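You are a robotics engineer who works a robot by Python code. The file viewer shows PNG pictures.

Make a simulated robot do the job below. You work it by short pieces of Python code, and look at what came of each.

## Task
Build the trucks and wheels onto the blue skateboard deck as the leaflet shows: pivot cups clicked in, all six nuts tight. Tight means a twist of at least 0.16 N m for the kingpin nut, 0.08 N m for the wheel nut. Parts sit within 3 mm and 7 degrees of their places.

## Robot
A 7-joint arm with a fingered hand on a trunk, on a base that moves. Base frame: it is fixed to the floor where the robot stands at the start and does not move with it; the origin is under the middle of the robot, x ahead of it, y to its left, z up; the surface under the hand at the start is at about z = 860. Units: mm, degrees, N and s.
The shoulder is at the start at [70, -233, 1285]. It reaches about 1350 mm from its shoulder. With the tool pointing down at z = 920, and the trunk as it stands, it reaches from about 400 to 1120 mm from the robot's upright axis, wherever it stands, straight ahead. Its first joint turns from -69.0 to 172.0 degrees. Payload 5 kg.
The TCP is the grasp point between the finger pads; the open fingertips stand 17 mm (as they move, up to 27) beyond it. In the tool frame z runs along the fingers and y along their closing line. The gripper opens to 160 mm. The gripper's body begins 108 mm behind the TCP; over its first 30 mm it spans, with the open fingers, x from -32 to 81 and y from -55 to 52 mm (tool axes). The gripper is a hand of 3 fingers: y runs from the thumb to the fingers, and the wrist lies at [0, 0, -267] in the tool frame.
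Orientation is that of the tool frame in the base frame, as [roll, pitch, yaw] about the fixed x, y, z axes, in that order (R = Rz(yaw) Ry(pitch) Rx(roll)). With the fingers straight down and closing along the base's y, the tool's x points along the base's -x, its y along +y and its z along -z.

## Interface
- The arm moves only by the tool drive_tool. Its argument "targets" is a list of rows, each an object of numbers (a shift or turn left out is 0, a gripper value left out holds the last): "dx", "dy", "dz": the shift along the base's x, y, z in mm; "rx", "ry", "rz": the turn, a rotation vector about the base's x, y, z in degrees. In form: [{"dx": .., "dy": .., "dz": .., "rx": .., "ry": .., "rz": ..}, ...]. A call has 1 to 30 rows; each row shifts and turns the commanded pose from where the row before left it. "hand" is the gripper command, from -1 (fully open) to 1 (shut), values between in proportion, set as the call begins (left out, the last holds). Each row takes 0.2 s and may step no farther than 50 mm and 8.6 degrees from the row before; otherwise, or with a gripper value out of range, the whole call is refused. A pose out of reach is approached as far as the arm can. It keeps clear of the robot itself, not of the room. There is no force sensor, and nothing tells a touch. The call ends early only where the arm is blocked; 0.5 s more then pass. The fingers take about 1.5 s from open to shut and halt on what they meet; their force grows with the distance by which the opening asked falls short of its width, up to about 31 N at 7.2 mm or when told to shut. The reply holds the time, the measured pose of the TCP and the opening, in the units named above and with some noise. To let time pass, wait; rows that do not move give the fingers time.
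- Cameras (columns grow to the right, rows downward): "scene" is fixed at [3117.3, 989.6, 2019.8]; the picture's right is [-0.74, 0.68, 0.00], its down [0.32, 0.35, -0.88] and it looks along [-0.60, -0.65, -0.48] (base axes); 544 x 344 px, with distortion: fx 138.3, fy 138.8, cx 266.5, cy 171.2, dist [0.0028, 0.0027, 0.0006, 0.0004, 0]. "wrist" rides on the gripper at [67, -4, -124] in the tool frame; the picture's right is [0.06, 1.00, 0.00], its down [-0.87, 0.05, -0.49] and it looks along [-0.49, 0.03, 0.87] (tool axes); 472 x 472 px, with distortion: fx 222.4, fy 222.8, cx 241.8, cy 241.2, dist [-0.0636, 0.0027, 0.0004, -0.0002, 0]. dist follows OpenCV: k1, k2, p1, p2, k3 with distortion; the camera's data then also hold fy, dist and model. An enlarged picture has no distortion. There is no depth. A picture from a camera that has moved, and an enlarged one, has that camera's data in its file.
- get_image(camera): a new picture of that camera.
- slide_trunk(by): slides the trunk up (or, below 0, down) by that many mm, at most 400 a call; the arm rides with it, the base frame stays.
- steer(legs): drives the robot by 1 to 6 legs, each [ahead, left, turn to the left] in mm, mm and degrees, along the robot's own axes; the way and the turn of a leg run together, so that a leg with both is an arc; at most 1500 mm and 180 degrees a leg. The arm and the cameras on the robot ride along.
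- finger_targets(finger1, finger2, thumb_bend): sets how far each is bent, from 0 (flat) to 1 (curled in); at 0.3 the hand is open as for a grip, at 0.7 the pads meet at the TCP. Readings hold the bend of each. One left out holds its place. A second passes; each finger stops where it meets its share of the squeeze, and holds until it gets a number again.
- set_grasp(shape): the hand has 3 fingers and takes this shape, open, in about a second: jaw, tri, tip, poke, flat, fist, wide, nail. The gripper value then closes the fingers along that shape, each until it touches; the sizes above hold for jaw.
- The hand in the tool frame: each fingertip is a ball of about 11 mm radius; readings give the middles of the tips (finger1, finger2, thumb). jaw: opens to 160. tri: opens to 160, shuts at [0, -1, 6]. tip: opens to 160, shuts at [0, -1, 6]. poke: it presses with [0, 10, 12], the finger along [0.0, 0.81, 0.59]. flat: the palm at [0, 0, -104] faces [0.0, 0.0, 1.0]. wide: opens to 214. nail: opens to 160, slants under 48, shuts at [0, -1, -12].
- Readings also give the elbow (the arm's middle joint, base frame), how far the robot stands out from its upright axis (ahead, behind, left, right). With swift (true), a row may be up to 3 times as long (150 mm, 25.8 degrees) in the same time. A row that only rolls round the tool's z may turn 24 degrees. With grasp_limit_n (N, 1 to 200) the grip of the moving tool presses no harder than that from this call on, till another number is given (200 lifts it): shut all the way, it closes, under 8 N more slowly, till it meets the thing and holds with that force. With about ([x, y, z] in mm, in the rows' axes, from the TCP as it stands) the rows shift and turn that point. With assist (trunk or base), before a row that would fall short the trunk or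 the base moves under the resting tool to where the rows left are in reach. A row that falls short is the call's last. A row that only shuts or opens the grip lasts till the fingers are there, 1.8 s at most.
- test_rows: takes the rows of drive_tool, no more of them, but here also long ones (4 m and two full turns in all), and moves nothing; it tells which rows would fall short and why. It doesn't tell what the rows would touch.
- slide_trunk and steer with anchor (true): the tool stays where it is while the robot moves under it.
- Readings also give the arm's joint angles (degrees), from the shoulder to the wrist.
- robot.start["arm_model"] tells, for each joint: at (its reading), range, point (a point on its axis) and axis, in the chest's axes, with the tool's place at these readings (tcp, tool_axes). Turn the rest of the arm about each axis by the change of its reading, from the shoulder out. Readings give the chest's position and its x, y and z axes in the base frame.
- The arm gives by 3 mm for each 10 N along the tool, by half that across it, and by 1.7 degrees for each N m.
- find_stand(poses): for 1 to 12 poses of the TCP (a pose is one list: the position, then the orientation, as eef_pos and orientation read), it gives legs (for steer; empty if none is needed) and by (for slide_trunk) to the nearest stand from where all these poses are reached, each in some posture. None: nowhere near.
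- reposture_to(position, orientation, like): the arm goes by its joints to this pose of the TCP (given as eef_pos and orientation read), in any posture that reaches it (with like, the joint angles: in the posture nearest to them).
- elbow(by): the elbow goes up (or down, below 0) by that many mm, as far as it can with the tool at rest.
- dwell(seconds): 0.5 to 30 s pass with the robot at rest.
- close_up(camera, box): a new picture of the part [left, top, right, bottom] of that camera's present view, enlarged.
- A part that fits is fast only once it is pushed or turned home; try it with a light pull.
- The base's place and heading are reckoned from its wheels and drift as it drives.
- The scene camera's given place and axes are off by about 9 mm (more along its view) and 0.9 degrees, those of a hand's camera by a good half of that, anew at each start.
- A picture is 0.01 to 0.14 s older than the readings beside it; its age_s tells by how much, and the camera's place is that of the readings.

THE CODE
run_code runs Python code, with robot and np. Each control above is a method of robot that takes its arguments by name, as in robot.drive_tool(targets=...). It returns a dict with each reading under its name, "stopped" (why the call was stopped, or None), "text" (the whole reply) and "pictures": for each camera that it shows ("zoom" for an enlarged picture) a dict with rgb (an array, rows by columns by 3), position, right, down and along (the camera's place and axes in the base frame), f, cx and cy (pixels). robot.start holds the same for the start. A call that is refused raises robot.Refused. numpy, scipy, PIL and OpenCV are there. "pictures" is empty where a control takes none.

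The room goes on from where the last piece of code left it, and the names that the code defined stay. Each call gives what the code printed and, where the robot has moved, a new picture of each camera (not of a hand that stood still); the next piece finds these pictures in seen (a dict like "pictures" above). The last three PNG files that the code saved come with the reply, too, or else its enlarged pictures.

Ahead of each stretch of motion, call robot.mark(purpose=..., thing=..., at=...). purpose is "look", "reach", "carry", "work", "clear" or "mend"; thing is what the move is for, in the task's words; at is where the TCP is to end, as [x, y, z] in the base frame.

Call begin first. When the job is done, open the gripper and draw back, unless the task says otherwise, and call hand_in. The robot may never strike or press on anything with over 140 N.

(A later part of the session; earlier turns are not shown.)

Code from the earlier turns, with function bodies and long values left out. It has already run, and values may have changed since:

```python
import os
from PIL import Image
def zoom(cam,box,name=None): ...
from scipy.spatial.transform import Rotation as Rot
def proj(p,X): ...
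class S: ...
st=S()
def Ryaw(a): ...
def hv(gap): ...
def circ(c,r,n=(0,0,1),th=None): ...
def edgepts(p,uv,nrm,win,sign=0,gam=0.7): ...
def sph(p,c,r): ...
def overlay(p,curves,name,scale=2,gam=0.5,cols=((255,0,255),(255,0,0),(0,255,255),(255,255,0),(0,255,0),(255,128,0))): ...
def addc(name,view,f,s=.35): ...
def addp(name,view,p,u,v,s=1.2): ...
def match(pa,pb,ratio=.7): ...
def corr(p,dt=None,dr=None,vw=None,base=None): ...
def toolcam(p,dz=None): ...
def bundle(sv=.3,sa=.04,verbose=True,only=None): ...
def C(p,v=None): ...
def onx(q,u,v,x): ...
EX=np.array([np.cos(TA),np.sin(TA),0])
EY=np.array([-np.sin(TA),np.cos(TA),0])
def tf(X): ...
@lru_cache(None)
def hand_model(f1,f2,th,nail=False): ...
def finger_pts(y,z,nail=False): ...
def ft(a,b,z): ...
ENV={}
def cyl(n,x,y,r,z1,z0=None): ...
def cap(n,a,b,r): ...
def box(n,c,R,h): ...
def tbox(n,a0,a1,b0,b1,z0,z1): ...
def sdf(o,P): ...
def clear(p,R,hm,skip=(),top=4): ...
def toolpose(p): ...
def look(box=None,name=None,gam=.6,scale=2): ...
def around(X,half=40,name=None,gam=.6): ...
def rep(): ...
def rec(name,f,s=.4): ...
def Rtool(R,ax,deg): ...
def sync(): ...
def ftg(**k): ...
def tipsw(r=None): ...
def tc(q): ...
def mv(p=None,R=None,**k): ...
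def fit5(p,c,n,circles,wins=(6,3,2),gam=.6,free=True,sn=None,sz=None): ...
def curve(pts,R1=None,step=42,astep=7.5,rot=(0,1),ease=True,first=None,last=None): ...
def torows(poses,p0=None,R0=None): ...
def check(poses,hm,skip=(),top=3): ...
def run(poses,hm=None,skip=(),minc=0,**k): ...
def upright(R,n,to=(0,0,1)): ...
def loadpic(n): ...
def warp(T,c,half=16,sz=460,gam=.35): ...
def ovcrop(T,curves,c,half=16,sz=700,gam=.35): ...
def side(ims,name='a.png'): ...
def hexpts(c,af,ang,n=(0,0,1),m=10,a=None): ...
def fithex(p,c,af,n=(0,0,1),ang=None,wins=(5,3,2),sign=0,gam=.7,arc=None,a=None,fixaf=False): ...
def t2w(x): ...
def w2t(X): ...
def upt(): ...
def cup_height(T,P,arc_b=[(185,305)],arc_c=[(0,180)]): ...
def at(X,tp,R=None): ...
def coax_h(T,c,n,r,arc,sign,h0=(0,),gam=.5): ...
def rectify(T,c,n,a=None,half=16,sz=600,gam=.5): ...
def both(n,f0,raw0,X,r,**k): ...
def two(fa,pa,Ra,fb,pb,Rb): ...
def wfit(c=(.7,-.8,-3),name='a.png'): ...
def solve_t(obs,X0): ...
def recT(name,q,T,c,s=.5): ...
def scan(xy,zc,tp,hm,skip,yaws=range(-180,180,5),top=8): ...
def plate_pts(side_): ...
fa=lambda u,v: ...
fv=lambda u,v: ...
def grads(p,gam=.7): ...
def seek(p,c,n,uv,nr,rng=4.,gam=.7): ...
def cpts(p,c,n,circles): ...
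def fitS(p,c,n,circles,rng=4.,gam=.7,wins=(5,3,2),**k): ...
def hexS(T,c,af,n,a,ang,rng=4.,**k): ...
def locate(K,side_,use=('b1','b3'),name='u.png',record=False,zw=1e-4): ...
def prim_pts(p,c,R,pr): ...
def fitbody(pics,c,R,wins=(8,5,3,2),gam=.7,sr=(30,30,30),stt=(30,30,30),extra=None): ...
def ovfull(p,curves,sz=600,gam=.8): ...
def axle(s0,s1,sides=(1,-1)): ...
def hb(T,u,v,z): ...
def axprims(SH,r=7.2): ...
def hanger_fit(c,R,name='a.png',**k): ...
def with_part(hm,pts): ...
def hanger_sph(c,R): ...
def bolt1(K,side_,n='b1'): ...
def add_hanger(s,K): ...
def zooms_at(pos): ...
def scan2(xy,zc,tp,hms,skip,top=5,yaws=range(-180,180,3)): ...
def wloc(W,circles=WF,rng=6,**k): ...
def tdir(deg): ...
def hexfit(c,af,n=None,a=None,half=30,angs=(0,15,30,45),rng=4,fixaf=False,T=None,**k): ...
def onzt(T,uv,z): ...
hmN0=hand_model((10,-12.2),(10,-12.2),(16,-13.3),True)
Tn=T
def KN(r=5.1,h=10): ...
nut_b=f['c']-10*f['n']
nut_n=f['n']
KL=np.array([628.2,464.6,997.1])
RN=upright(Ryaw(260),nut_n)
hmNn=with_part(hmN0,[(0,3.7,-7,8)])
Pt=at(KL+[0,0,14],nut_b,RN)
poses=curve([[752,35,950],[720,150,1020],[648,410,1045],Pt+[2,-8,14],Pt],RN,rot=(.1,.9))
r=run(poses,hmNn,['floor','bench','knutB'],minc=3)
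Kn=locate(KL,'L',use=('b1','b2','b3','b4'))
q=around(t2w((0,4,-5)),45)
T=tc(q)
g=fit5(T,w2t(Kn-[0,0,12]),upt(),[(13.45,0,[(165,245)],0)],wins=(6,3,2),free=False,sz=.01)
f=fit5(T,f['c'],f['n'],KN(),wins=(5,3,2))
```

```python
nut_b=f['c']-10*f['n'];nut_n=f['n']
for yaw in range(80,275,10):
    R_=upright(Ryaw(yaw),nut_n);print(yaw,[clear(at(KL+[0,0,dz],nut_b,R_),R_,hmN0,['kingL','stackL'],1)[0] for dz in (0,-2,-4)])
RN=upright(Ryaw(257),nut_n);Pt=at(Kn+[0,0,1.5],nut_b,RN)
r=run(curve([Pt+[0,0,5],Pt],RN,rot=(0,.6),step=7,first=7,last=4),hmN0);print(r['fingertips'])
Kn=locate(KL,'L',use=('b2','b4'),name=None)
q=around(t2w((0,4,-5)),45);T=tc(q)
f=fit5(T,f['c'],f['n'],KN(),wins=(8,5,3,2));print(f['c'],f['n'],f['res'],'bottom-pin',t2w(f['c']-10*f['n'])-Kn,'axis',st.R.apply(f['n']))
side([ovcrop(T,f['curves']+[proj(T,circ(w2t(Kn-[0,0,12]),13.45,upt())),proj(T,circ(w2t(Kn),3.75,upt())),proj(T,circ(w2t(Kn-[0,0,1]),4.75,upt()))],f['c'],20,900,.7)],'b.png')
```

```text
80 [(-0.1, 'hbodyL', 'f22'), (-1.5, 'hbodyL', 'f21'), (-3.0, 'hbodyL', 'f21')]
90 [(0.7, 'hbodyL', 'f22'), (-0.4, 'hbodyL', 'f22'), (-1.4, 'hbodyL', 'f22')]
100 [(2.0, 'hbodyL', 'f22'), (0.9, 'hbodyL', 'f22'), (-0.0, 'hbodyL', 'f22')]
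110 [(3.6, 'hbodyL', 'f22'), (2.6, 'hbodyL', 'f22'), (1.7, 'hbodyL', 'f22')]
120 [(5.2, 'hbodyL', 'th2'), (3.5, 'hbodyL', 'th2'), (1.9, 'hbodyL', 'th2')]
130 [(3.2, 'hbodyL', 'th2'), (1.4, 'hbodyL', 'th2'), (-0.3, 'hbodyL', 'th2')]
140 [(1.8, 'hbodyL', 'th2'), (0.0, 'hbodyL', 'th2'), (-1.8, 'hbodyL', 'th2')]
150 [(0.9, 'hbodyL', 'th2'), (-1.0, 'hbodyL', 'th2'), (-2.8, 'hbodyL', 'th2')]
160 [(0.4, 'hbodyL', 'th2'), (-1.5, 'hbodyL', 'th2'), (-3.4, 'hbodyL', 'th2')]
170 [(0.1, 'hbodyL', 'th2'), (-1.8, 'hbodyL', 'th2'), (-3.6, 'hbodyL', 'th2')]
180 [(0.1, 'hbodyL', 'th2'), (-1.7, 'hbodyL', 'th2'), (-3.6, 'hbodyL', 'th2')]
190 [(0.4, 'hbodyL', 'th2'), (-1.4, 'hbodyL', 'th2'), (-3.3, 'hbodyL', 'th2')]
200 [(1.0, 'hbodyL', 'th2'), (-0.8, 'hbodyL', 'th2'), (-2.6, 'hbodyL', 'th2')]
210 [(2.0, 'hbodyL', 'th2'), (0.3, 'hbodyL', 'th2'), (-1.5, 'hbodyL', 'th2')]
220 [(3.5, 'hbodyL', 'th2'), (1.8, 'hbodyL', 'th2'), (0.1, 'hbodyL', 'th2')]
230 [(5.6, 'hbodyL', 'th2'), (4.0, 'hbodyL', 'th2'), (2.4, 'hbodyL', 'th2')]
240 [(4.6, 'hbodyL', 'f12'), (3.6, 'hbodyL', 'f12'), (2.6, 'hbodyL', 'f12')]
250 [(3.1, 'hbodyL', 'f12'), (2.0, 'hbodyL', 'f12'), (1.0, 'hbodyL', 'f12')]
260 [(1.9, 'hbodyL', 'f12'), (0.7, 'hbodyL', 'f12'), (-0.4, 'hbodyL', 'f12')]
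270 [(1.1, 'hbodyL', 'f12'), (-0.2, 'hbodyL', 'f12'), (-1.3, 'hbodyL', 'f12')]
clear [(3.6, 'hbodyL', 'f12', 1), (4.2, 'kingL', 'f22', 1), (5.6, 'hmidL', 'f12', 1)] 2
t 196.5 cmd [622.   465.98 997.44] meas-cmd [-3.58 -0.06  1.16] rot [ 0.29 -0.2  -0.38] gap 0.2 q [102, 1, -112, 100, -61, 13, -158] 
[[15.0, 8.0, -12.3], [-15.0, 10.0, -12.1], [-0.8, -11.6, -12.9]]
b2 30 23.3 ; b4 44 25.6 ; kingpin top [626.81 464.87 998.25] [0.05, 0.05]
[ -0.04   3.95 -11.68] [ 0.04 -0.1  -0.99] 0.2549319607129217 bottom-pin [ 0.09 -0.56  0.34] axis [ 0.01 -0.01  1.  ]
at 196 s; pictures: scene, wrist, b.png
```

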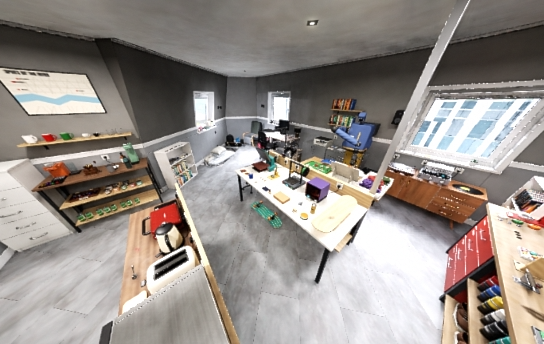

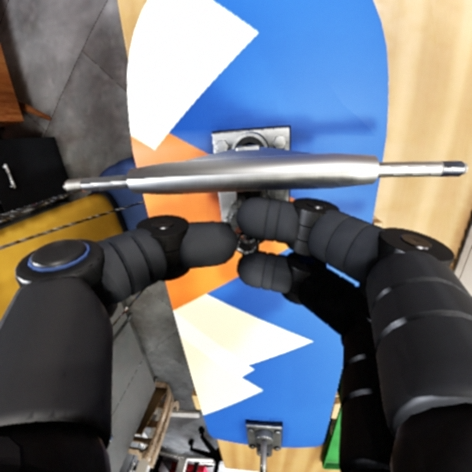

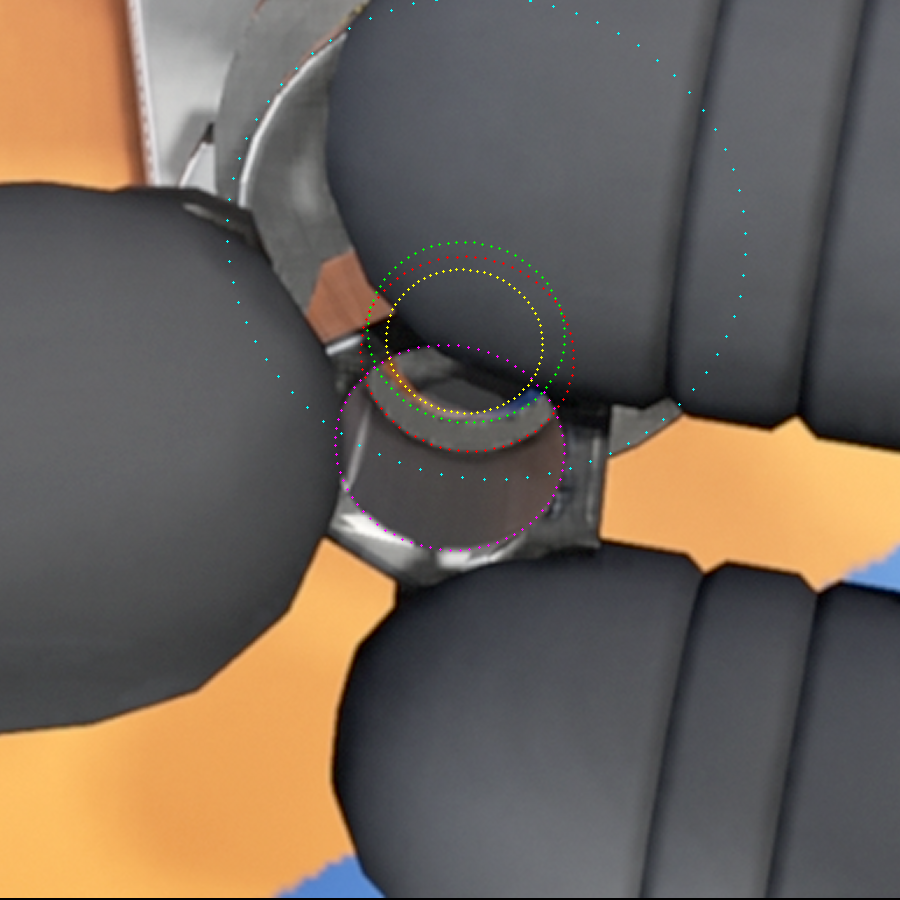

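```python
def nutstate(name='b.png',use=('b2','b4')):
    global f,Kn
    Kn=locate(KL,'L',use=use,name=None)
    q=around(t2w((0,4,-5)),45);T=tc(q)
    f=fit5(T,f['c'],f['n'],KN(),wins=(8,5,3,2));print(f['c'],f['n'],round(f['res'],2),'bottom-pin',t2w(f['c']-10*f['n'])-Kn,'axis',st.R.apply(f['n']))
    side([ovcrop(T,f['curves']+[proj(T,circ(w2t(Kn-[0,0,12]),13.45,upt())),proj(T,circ(w2t(Kn),3.75,upt())),proj(T,circ(w2t(Kn-[0,0,1]),4.75,upt()))],f['c'],16,900,.7)],name);return T
robot.mark(purpose='work',thing='kingpin nut',at=(st.p+[0,0.4,-3]).tolist())
r=run([(st.p+[0,.4,-1.2],RN),(st.p+[0,.4,-3],RN)]);print(r['fingertips'])
T=nutstate()
```

```text
t 197.4 cmd [622.   466.38 994.44] meas-cmd [-1.48  0.04  0.99] rot [ 0.07 -0.19 -0.36] gap 0.1 q [102, 1, -113, 100, -61, 13, -158] 
[[14.9, 7.8, -12.6], [-15.2, 10.5, -13.2], [0.4, -11.3, -14.1]]
b2 37 23.0 ; b4 47 25.2 ; kingpin top [626.98 465.02 997.5 ] [0.02, 0.02]
[ -0.64   4.37 -10.53] [ 0.   -0.05 -1.  ] 0.78 bottom-pin [-0.37 -0.39 -3.09] axis [ 0.05 -0.06  1.  ]
at 197 s; pictures: scene, wrist, b.png
```

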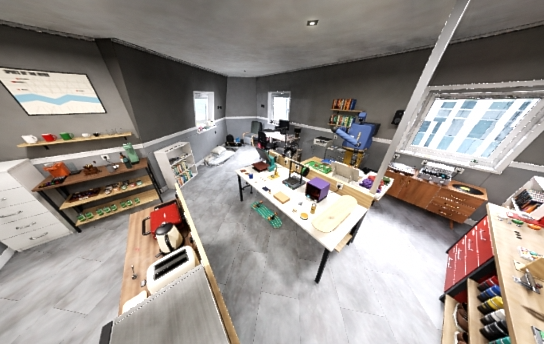

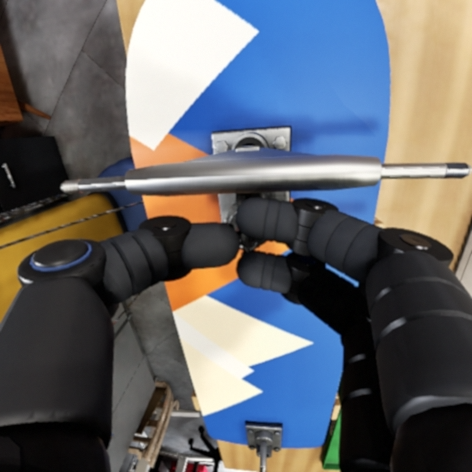

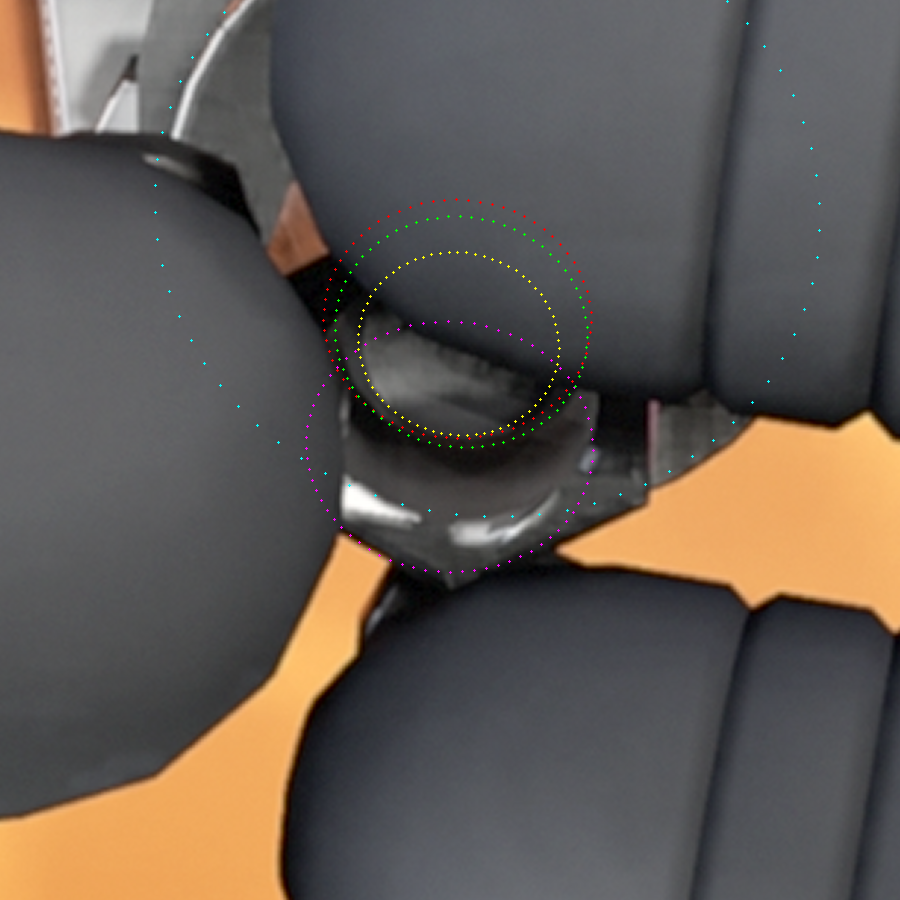

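```python
n_=upt();ims=[]
for h in (7,4.5,2):
    c=w2t(Kn+[0,0,h]);P,N=hexpts(c,13.7,30,n_,a=np.array([1,0,0.])-n_*n_[0])
    ims.append(ovcrop(T,[proj(T,circ(c,5.1,n_)),proj(T,P),proj(T,circ(w2t(Kn),3.75,n_))],w2t(Kn+[0,0,4]),11,600,.45))
side(ims,'b.png')
```

```text
at 197 s; pictures: b.png
```

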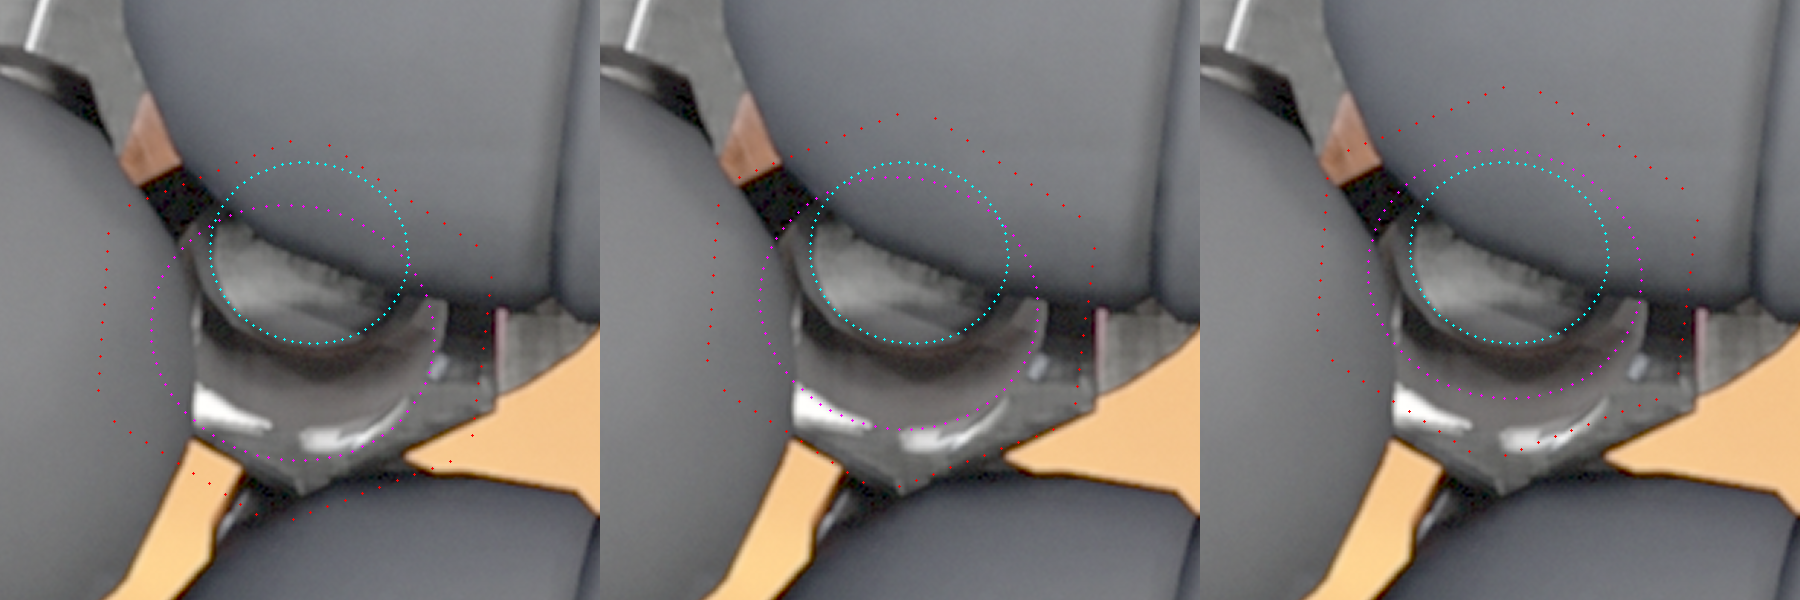

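```python
def about_z(p,R,C,deg,dz=0,dC=(0,0,0)):
    Q=Rot.from_euler('z',deg,degrees=True);return (C+Q.apply(p-C)+[0,0,dz]+np.array(dC),Q*R)
C=np.array([627.2,465.0,997.]);n=18
poses=[about_z(st.p,st.R,C,-150*(i/n),2.8*min(1,i/5),np.array([1.0,-.3,0])*i/n) for i in range(1,n+1)]
robot.mark(purpose='work',thing='kingpin nut',at=poses[-1][0].tolist())
r=run(poses,hmN0,['kingL','stackL'],minc=-.5,hand=1,grasp_limit_n=10);print(r['fingertips'])
Kn=locate(KL,'L',use=('b1','b3'),name=None)
q=around(Kn+[0,0,4],35);T=tc(q)
def nutpic(T,Kn,hs,ang=30,name='b.png',gam=.45,af=13.7,n_=None):
    n_=upt() if n_ is None else n_;ims=[]
    for h in hs:
        c=w2t(Kn)+h*n_;P,N=hexpts(c,af,ang,n_,a=np.array([1,0,0.])-n_*n_[0])
        ims.append(ovcrop(T,[proj(T,circ(c,5.1,n_)),proj(T,P),proj(T,circ(w2t(Kn),3.75,n_))],w2t(Kn)+np.mean(hs)*n_,12,600,gam))
    side(ims,name)
nutpic(T,Kn,(5.5,4,2.5))
```

```text
clear [(1.5, 'hbodyL', 'th2', 9), (3.5, 'hmidL', 'th2', 9), (7.5, 'haxleL', 'th2', 9)] 18
t 201.7 cmd [633.39 466.11 997.24] meas-cmd [0.29 2.66 1.01] rot [-0.15  0.26 -0.29] gap 0.1 q [103, -3, -112, 102, -68, 2, -3] 
[[15.9, 3.5, -13.2], [-14.9, 4.5, -12.7], [-0.2, -9.1, -13.9]]
b1 12 26.1 REJECT; b3 48 25.2 ; kingpin top [626.97 464.23 997.1 ] [0.0]
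at 208 s; pictures: scene, wrist, b.png
```

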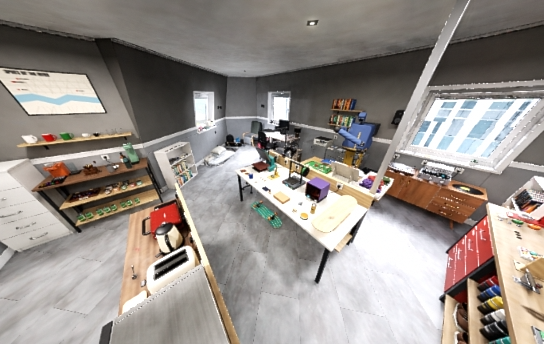

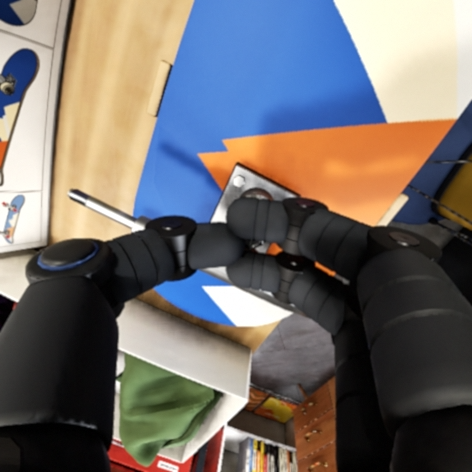

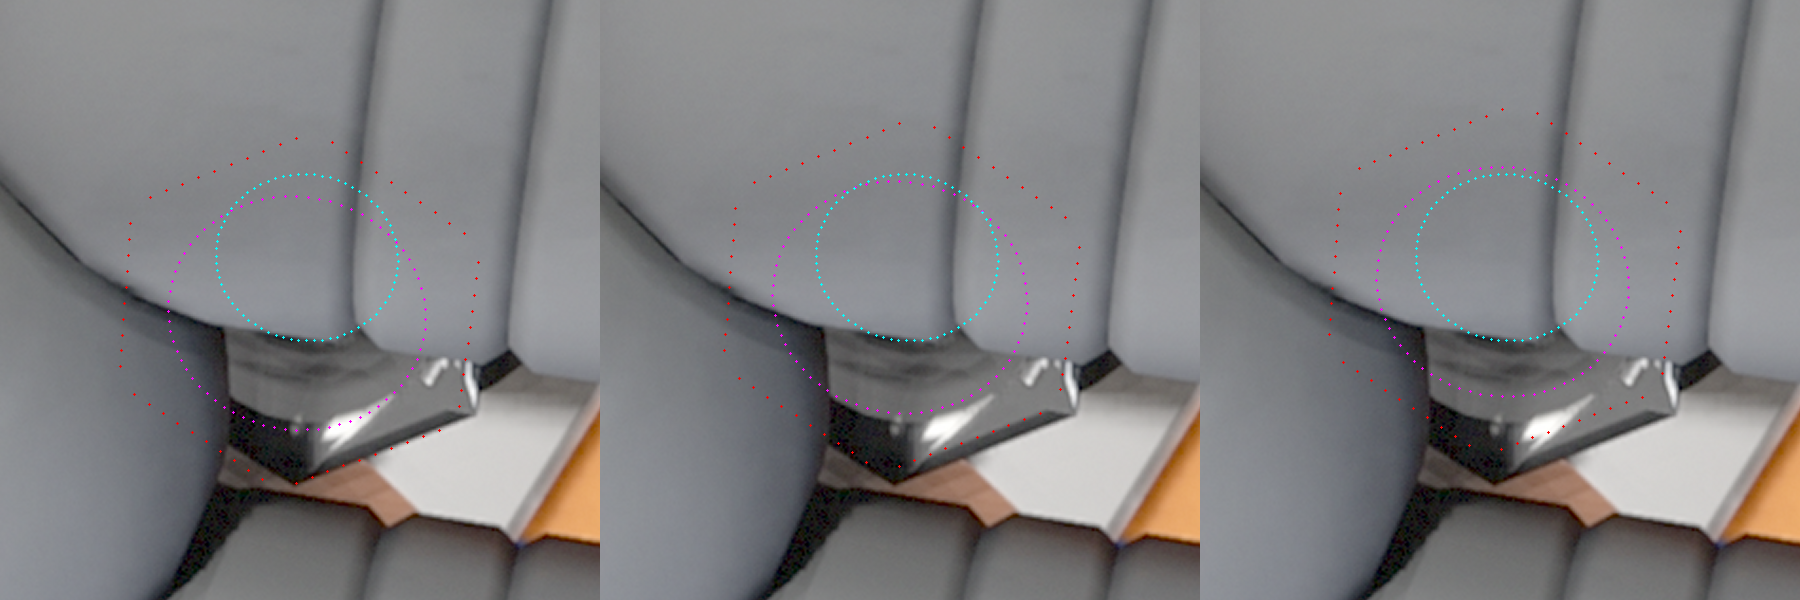

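```python
robot.mark(purpose='clear',thing='kingpin nut',at=(st.p+[0,0,10]).tolist())
r=run([(st.p+[0,0,z],st.R) for z in (0,0,4,10)],hand=hv(36),grasp_limit_n=200);print(r['fingertips'])
Kn=locate(KL,'L',use=('b1','b3'),name=None)
q=around(Kn+[0,0,2],35);T=tc(q)
nutpic(T,Kn,(5.5,4,2.5),gam=.6)
```

```text
t 211.0 cmd [ 633.39  466.11 1007.24] meas-cmd [-2.18  1.71  0.79] rot [-0.18  0.3  -0.22] gap 35.8 q [103, -3, -111, 102, -69, 2, -3] 
[[15.0, 28.8, -10.7], [-15.3, 28.4, -11.6], [0.5, -30.7, -12.5]]
b1 26 24.7 REJECT; b3 50 25.3 ; kingpin top [628.48 464.99 997.1 ] [0.0]
at 211 s; pictures: scene, wrist, b.png
```

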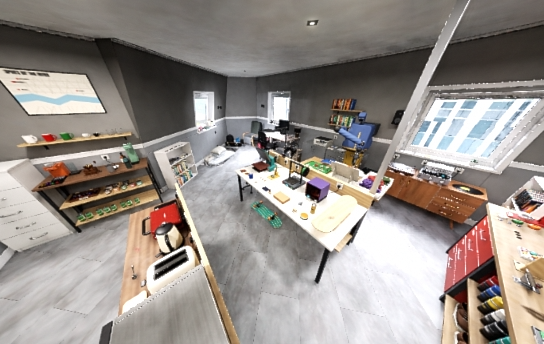

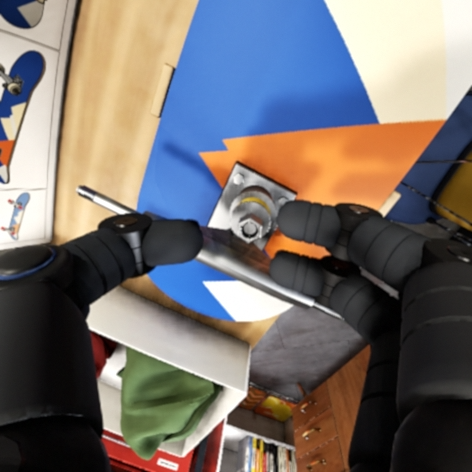

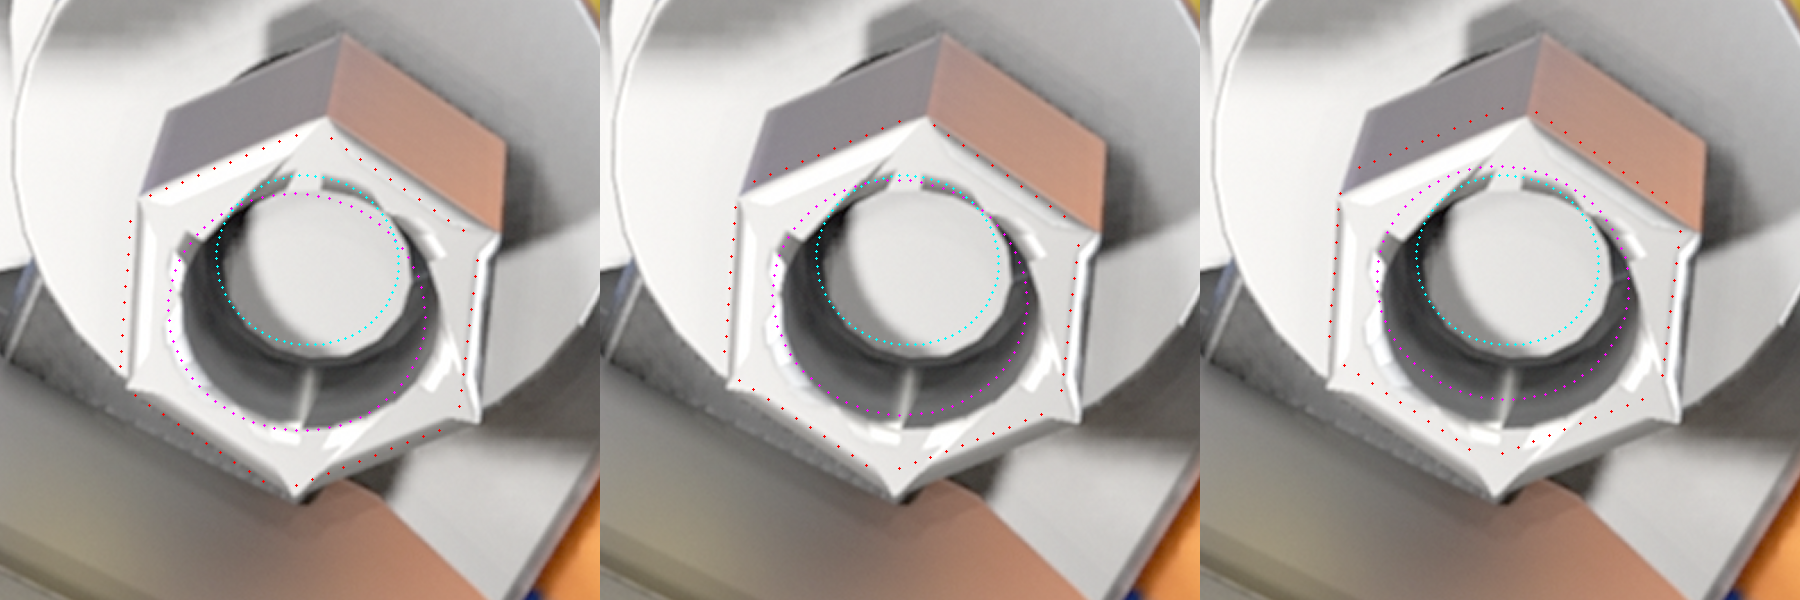

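```python
def nutmeas(K,n_w=(0,0,1),h0=4.,af=13.7,rp=3.8,rb=5.1,name='b.png',ref=None,half=24,parc=[(0,180)],hrng=3.,show=True,gam=.6):
    """K: pin end (world, commanded frame), n_w: its outward axis. returns pin end, nut top over pin end, flat angle (ccw about n_w from ref)"""
    n_w=np.array(n_w,float);q=around(K+n_w*h0/2,half);T=tc(q);n_=st.R.inv().apply(n_w);ref=EX if ref is None else np.array(ref,float);a=st.R.inv().apply(ref)
    best=None
    for an in range(0,60,10):
        try: g=hexS(T,w2t(K+n_w*h0),af,n_,a.copy(),an,rng=3.,wins=(6,3,2),fixaf=True)
        except Exception: g=None
        if g is not None and (best is None or g['sc']>best['sc']): best=g
    g=best;o=np.array(T['position']);d=g['c']-o;d/=np.linalg.norm(d)
    # the pin end lies on the axis through the nut's middle: search its depth
    bs=None
    for h in np.arange(h0-hrng,h0+hrng+.01,.5):
        c=g['c']-n_*h
        try: p=fit5(T,c,n_,[(rp,0,parc,0)],wins=(3,2),free=False,sz=.01)
        except Exception: continue
        uv,nr=cpts(T,p['c'],n_,[(rp,0,parc,0)]);E,ok=edgepts(T,uv,nr,2.,0,.6);s_=np.sum(ok&(np.linalg.norm(E-uv,axis=1)<.7))
        # where the two rays share one axis
        dp=p['c']-o;dp/=np.linalg.norm(dp);Pp=p['c'];A=np.c_[d,-n_];sol=np.linalg.lstsq(A,Pp-o,rcond=None)[0];miss=np.linalg.norm(A@sol-(Pp-o))
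        s_-=miss*25
        if bs is None or s_>bs[0]: bs=(s_,p,sol[1],miss)
    _,p,h,miss=bs
    Kp=t2w(p['c']);dd=Kp-t2w(o);Kp=Kp+dd*((K-Kp)@n_w)/(dd@n_w)
    print('pin',Kp,'nut top over pin %.2f'%h,'angle %.1f'%g['ang'],'sc',g['sc'],'pin sc %.0f miss %.2f'%(bs[0],miss))
    if show: side([ovcrop(T,g['curves']+p['curves'],g['c'],16,800,gam)],name)
    return Kp,h,g['ang']
NL=[nutmeas(Kn)]
```

```text
pin [627.94 465.28 997.1 ] nut top over pin 3.53 angle 22.6 sc 39 pin sc 24 miss 0.36
at 211 s; pictures: b.png
```

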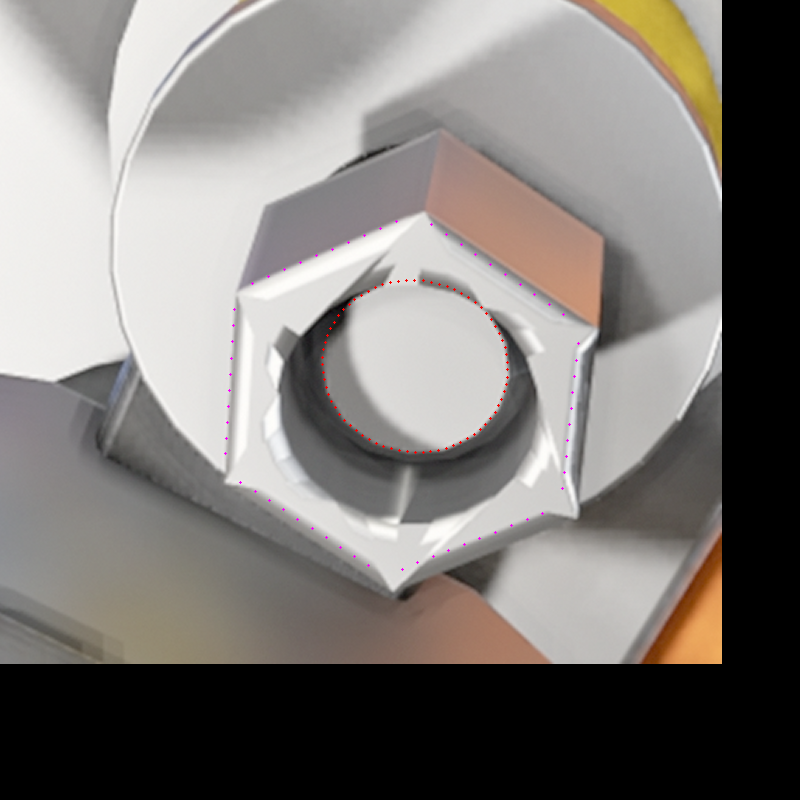

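```python
NL=[nutmeas(Kn,af=14.3,show=False)]
for y_,z_ in ((56,13),(66,13),(76,11)): 
    J=finger_pts(y_,z_);print(y_,J,np.degrees(np.arctan2(*(J[3]-J[2]))))
RS=Ryaw(-5);tpS=np.array([0,-67,12.]);hmS=hand_model((66,13),(66,13),(67,12))
KC=np.array([628.3,464.8,997.1])
Pt=at(KC+16*EY+[0,0,17],tpS,RS);print(Pt)
poses=curve([st.p+[0,3,20],(st.p+Pt)/2+[0,0,22],Pt],RS,step=16,astep=8.4,rot=(.05,1))
print(len(poses),check(poses[2:],hmS,[]) )
robot.mark(purpose='reach',thing='kingpin nut',at=Pt.tolist())
r=run(poses,hand=hv(110));print(r['fingertips'])
NL.append(nutmeas(KC,af=14.3))
```

```text
pin [627.94 465.28 997.1 ] nut top over pin 4.02 angle 22.7 sc 47 pin sc 35 miss 0.00
56 [array([  36., -113.]), array([ 60.08, -56.95]), array([ 61.4 , -14.47]), array([56, 13])] -11.120416557121438
66 [array([  36., -113.]), array([ 60.32, -57.06]), array([ 66.41, -15.  ]), array([66, 13])] -0.8339086024116409
76 [array([  36., -113.]), array([ 62.5 , -58.06]), array([ 72.74, -16.81]), array([76, 11])] 6.679857132229621
[ 635.53  547.48 1026.1 ]
14 [(-0.3, 'hmidL', 'f22', 1), (3.7, 'haxleL', 'f22', 1), (5.5, 'hbodyL', 'th2', 11)]
t 214.3 cmd [ 635.53  547.48 1026.1 ] meas-cmd [-0.6  -0.44  0.61] rot [ 0.27  0.32 -0.51] gap 108.5 q [102, -9, -108, 90, -70, 12, 105] 
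[[14.8, 65.4, 5.8], [-15.9, 65.1, 6.2], [-0.4, -67.0, 4.8]]
pin [628.97 461.22 997.1 ] nut top over pin 1.35 angle 22.7 sc 26 pin sc 6 miss 0.05
at 214 s; pictures: scene, wrist, b.png
```

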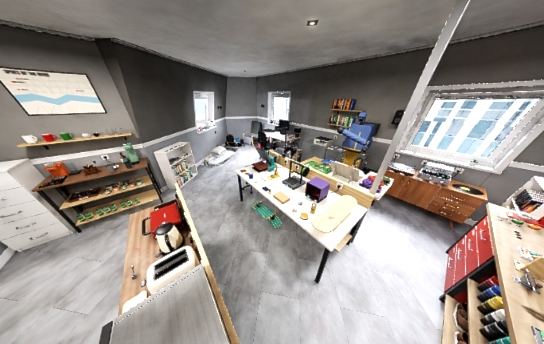

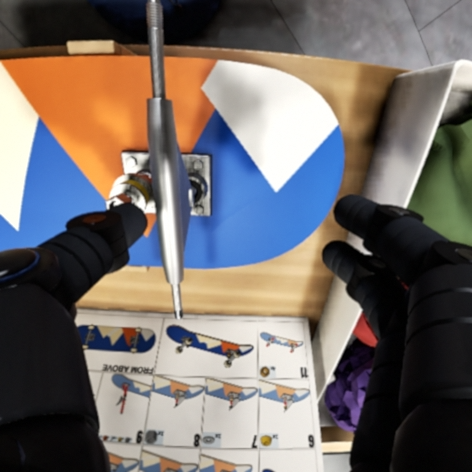

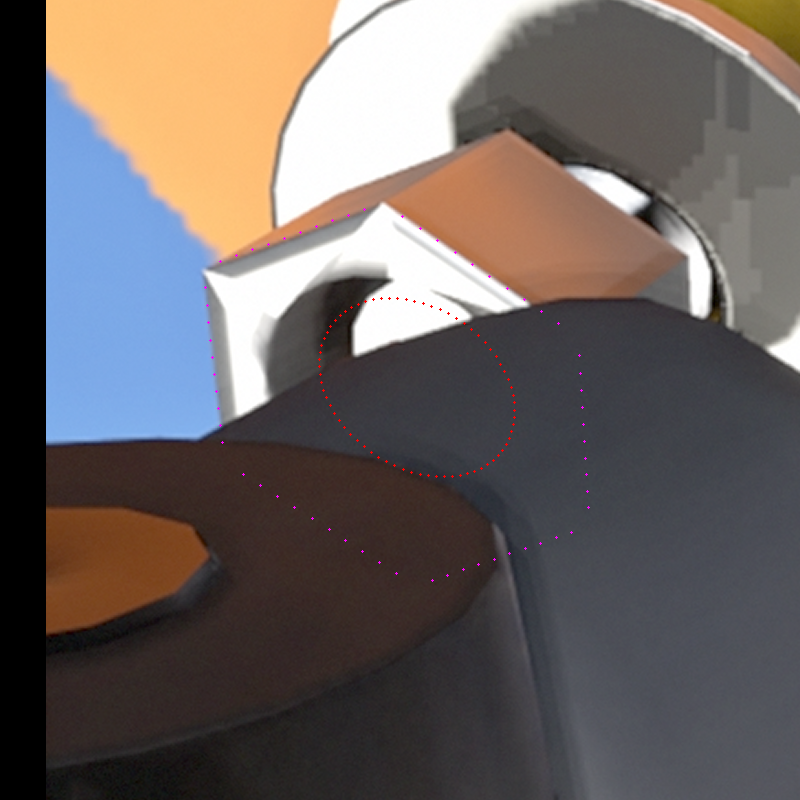

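```python
p=zoom('wrist',[70,320,230,472]);Image.fromarray(p['rgb']).rotate(180).resize((1100,1045),Image.BICUBIC).save('a.png')
p=zoom('wrist',[160,310,322,472]);Image.fromarray(p['rgb']).rotate(180).resize((1100,1100),Image.BICUBIC).save('b.png')
print([f_ for f_ in os.listdir('.') if f_.endswith('png')])
```

```text
['t.png', 'tip0.png', 'a.png', 'leaf_all.png', 'c.png', 'leaf_b.png', 'leaf_d.png', 'tip1.png', 'leaf_g.png', 'plateR1.png', 'plateL.png', 'u.png', 'leaf_e.png', 'leaf_h.png', 'leaf_i.png', 'leaf_c.png', 'tip2.png', 'trayv1.png', 'leaf_f.png', 'b.png']
at 214 s; pictures: a.png, b.png
```

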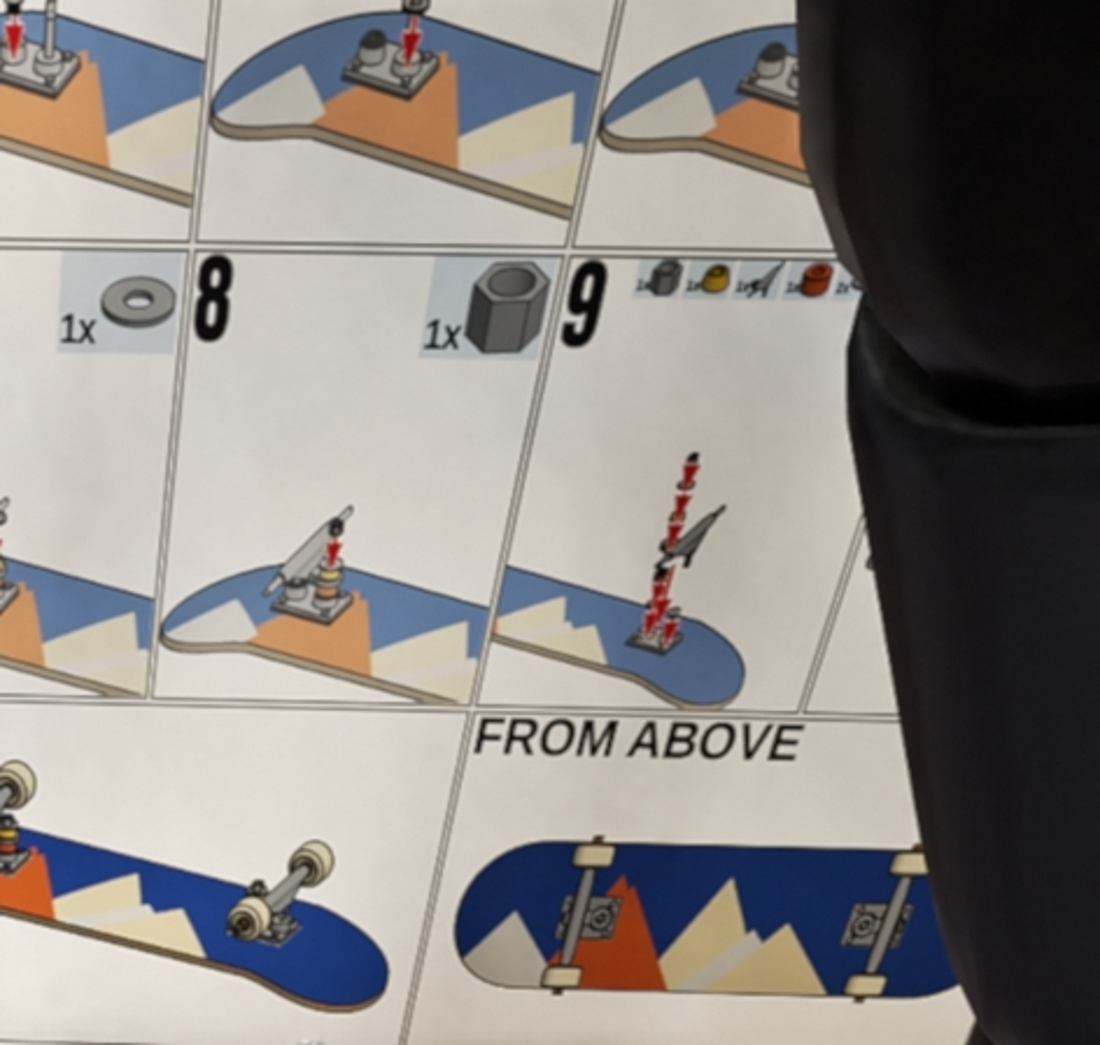

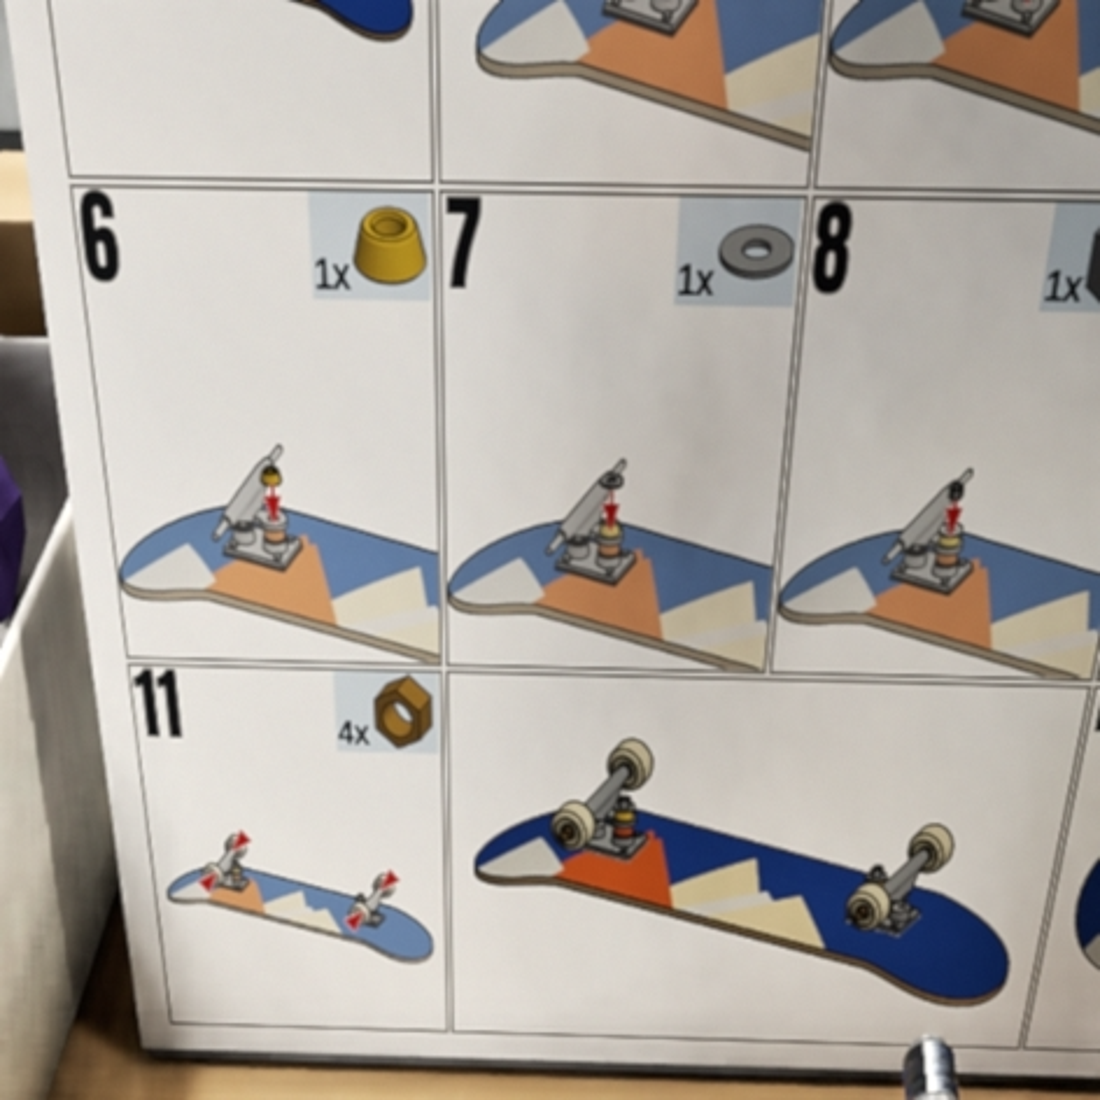

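```python
tpS=np.array([-.2,-66.8,5.]);hmS=hand_model((65.3,6),(65.3,6),(67,5));print(finger_pts(67,5))
def orb(K,th,R=16.,zb=-.6,s=1):
    """thumb ball on its round about the kingpin; th clockwise from the hanger side (s=+1 left truck, -1 right)"""
    t=np.radians(th);u=R*np.cos(t);lat=32.9-u
    z=max(zb,-4.6+np.sqrt(max(0,23.**2-lat**2)))
    return K+s*(u*EY+R*np.sin(t)*EX)+[0,0,z]
poses=[(at(orb(KC,th,R_)+[0,0,dz],tpS,RS),RS) for th,R_,dz in ((15,19,5),(35,20,2),(55,20,0),(70,17.5,0),(85,16,0),(100,16,0))]
robot.mark(purpose='work',thing='kingpin nut',at=poses[-1][0].tolist())
r=run(poses,hmS,['kingL','stackL'],minc=.5);print(r['fingertips'],(tipsw()[2]-KC))
NL.append(nutmeas(KC,af=14.3,name='a.png'))
poses=[(at(orb(KC,th),tpS,RS),RS) for th in (110,120)]
r=run(poses,hmS,['kingL','stackL'],minc=.5);print(r['fingertips'],(tipsw()[2]-KC))
NL.append(nutmeas(KC,af=14.3))
```

```text
[array([  36., -113.]), array([ 72.5 , -64.12]), array([ 75.37, -21.72]), array([67,  5])]
clear [(1.0, 'hbodyL', 'th2', 2), (3.0, 'hmidL', 'th2', 2), (7.0, 'haxleL', 'th2', 2)] 6
t 216.0 cmd [ 649.38  527.22 1001.5 ] meas-cmd [0.73 0.72 1.26] rot [-0.04  0.3  -0.11] gap 108.1 q [101, -7, -110, 90, -69, 11, 102] 
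[[14.8, 65.4, 5.8], [-15.9, 65.1, 6.2], [-0.6, -62.3, 5.0]] [16.84  1.03  0.72]
pin [626.8  461.98 997.1 ] nut top over pin 2.27 angle 16.5 sc 34 pin sc 17 miss 0.17
clear [(12.2, 'hringL', 'th2', 0), (14.9, 'hbodyL', 'th2', 0), (16.9, 'hmidL', 'th2', 0)] 2
t 216.9 cmd [ 647.03  522.19 1001.5 ] meas-cmd [-0.62 -0.01  0.7 ] rot [ 0.27  0.25 -0.22] gap 111.5 q [101, -7, -110, 91, -69, 10, 103] 
[[14.8, 65.4, 5.8], [-15.9, 65.1, 6.2], [0.2, -71.4, 4.6]] [ 11.39 -13.68   0.19]
pin [628.  462.3 997.1] nut top over pin 4.05 angle 5.1 sc 24 pin sc 21 miss 0.01
at 217 s; pictures: scene, wrist, a.png, b.png
```

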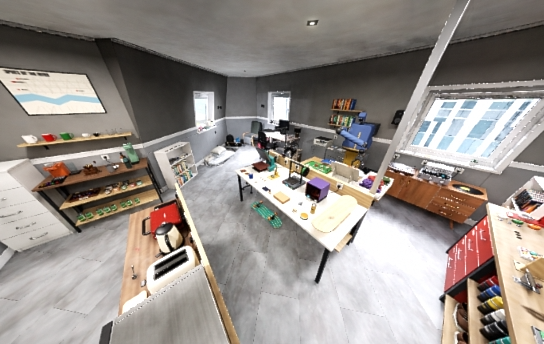

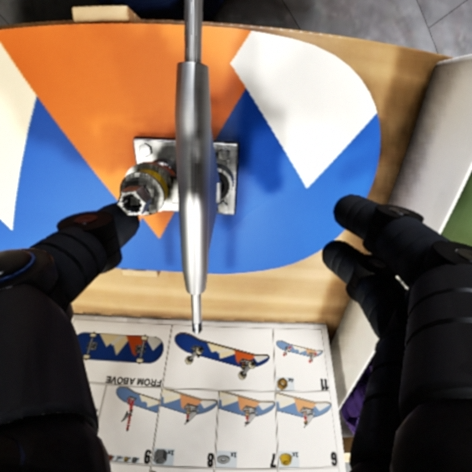

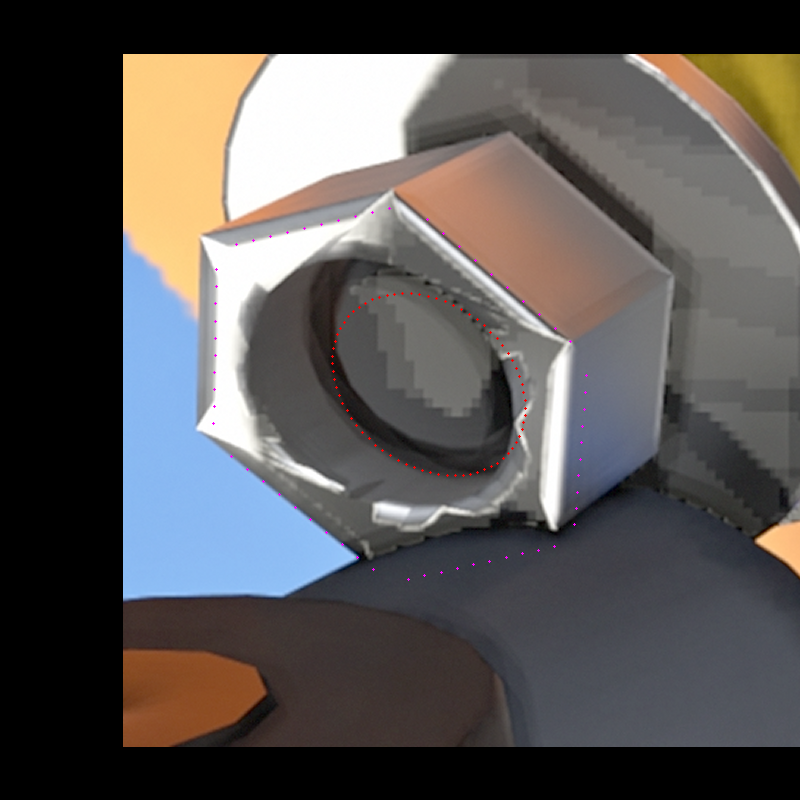

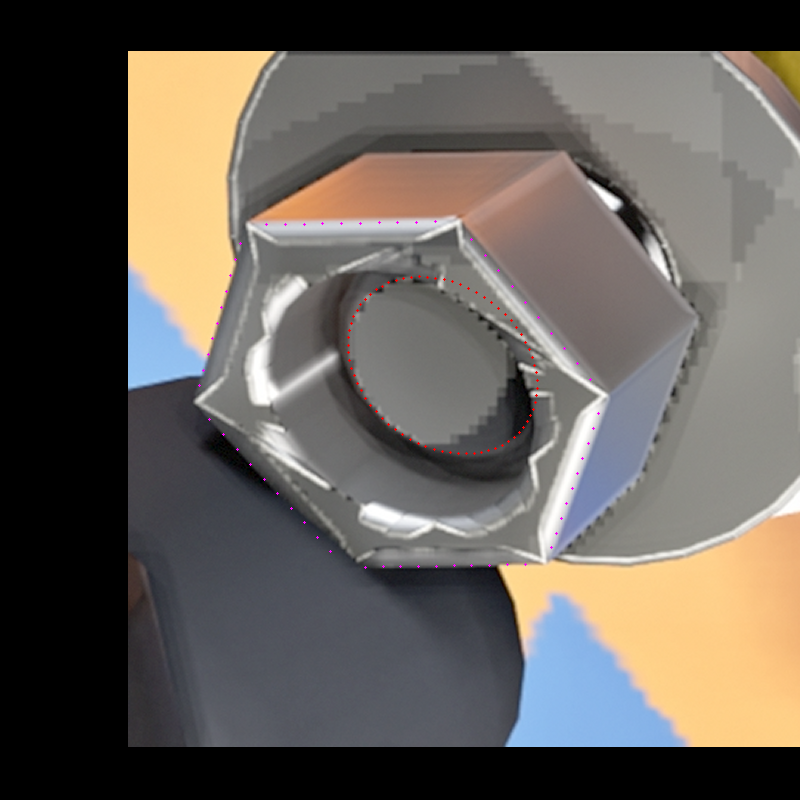

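```python
Kn=locate(KC,'L',use=('b1','b2','b3','b4'),name=None)
KC2=np.array([628.0,463.6,997.1])
ths=[140,165,190,215,240,265,285,305]
pts=[orb(KC2,th,15.5) for th in ths]+[orb(KC2,th,R_)+[0,0,dz] for th,R_,dz in ((315,17.5,4),(340,18,2.5),(20,18,2.5),(45,19.5,4),(56,19.5,0),(75,16.5,0))]+[orb(KC2,th,15.5) for th in (100,125,150,175)]
poses=[(at(x,tpS,RS),RS) for x in pts]
robot.mark(purpose='work',thing='kingpin nut',at=poses[-1][0].tolist())
r=run(poses,hmS,['kingL','stackL'],minc=.5);print(r['fingertips'],(tipsw()[2]-KC2))
Kn=locate(KC2,'L',use=('b2','b4'),name=None)
NL.append(nutmeas(Kn,h0=2.5,af=14.3))
```

```text
b1 51 24.9 ; b2 44 25.8 ; b3 23 41.6 REJECT; b4 44 25.6 ; kingpin top [627.68 463.01 998.6 ] [0.1, 0.08, 0.18]
clear [(2.3, 'hbodyL', 'th2', 12), (4.3, 'hmidL', 'th2', 12), (8.3, 'haxleL', 'th2', 12)] 18
t 221.0 cmd [ 633.62  514.66 1001.5 ] meas-cmd [-0.71 -1.46  0.55] rot [ 0.31  0.29 -0.27] gap 110.3 q [101, -6, -109, 94, -69, 9, 105] 
[[14.8, 65.4, 5.8], [-15.9, 65.1, 6.2], [0.4, -69.1, 4.4]] [ -1.85 -19.14   0.21]
b2 34 27.1 ; b4 25 19.0 REJECT; kingpin top [626.79 463.63 997.1 ] [0.0]
pin [627.01 463.34 997.1 ] nut top over pin 3.33 angle 48.8 sc 21 pin sc 28 miss 0.10
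at 221 s; pictures: scene, wrist, b.png
```

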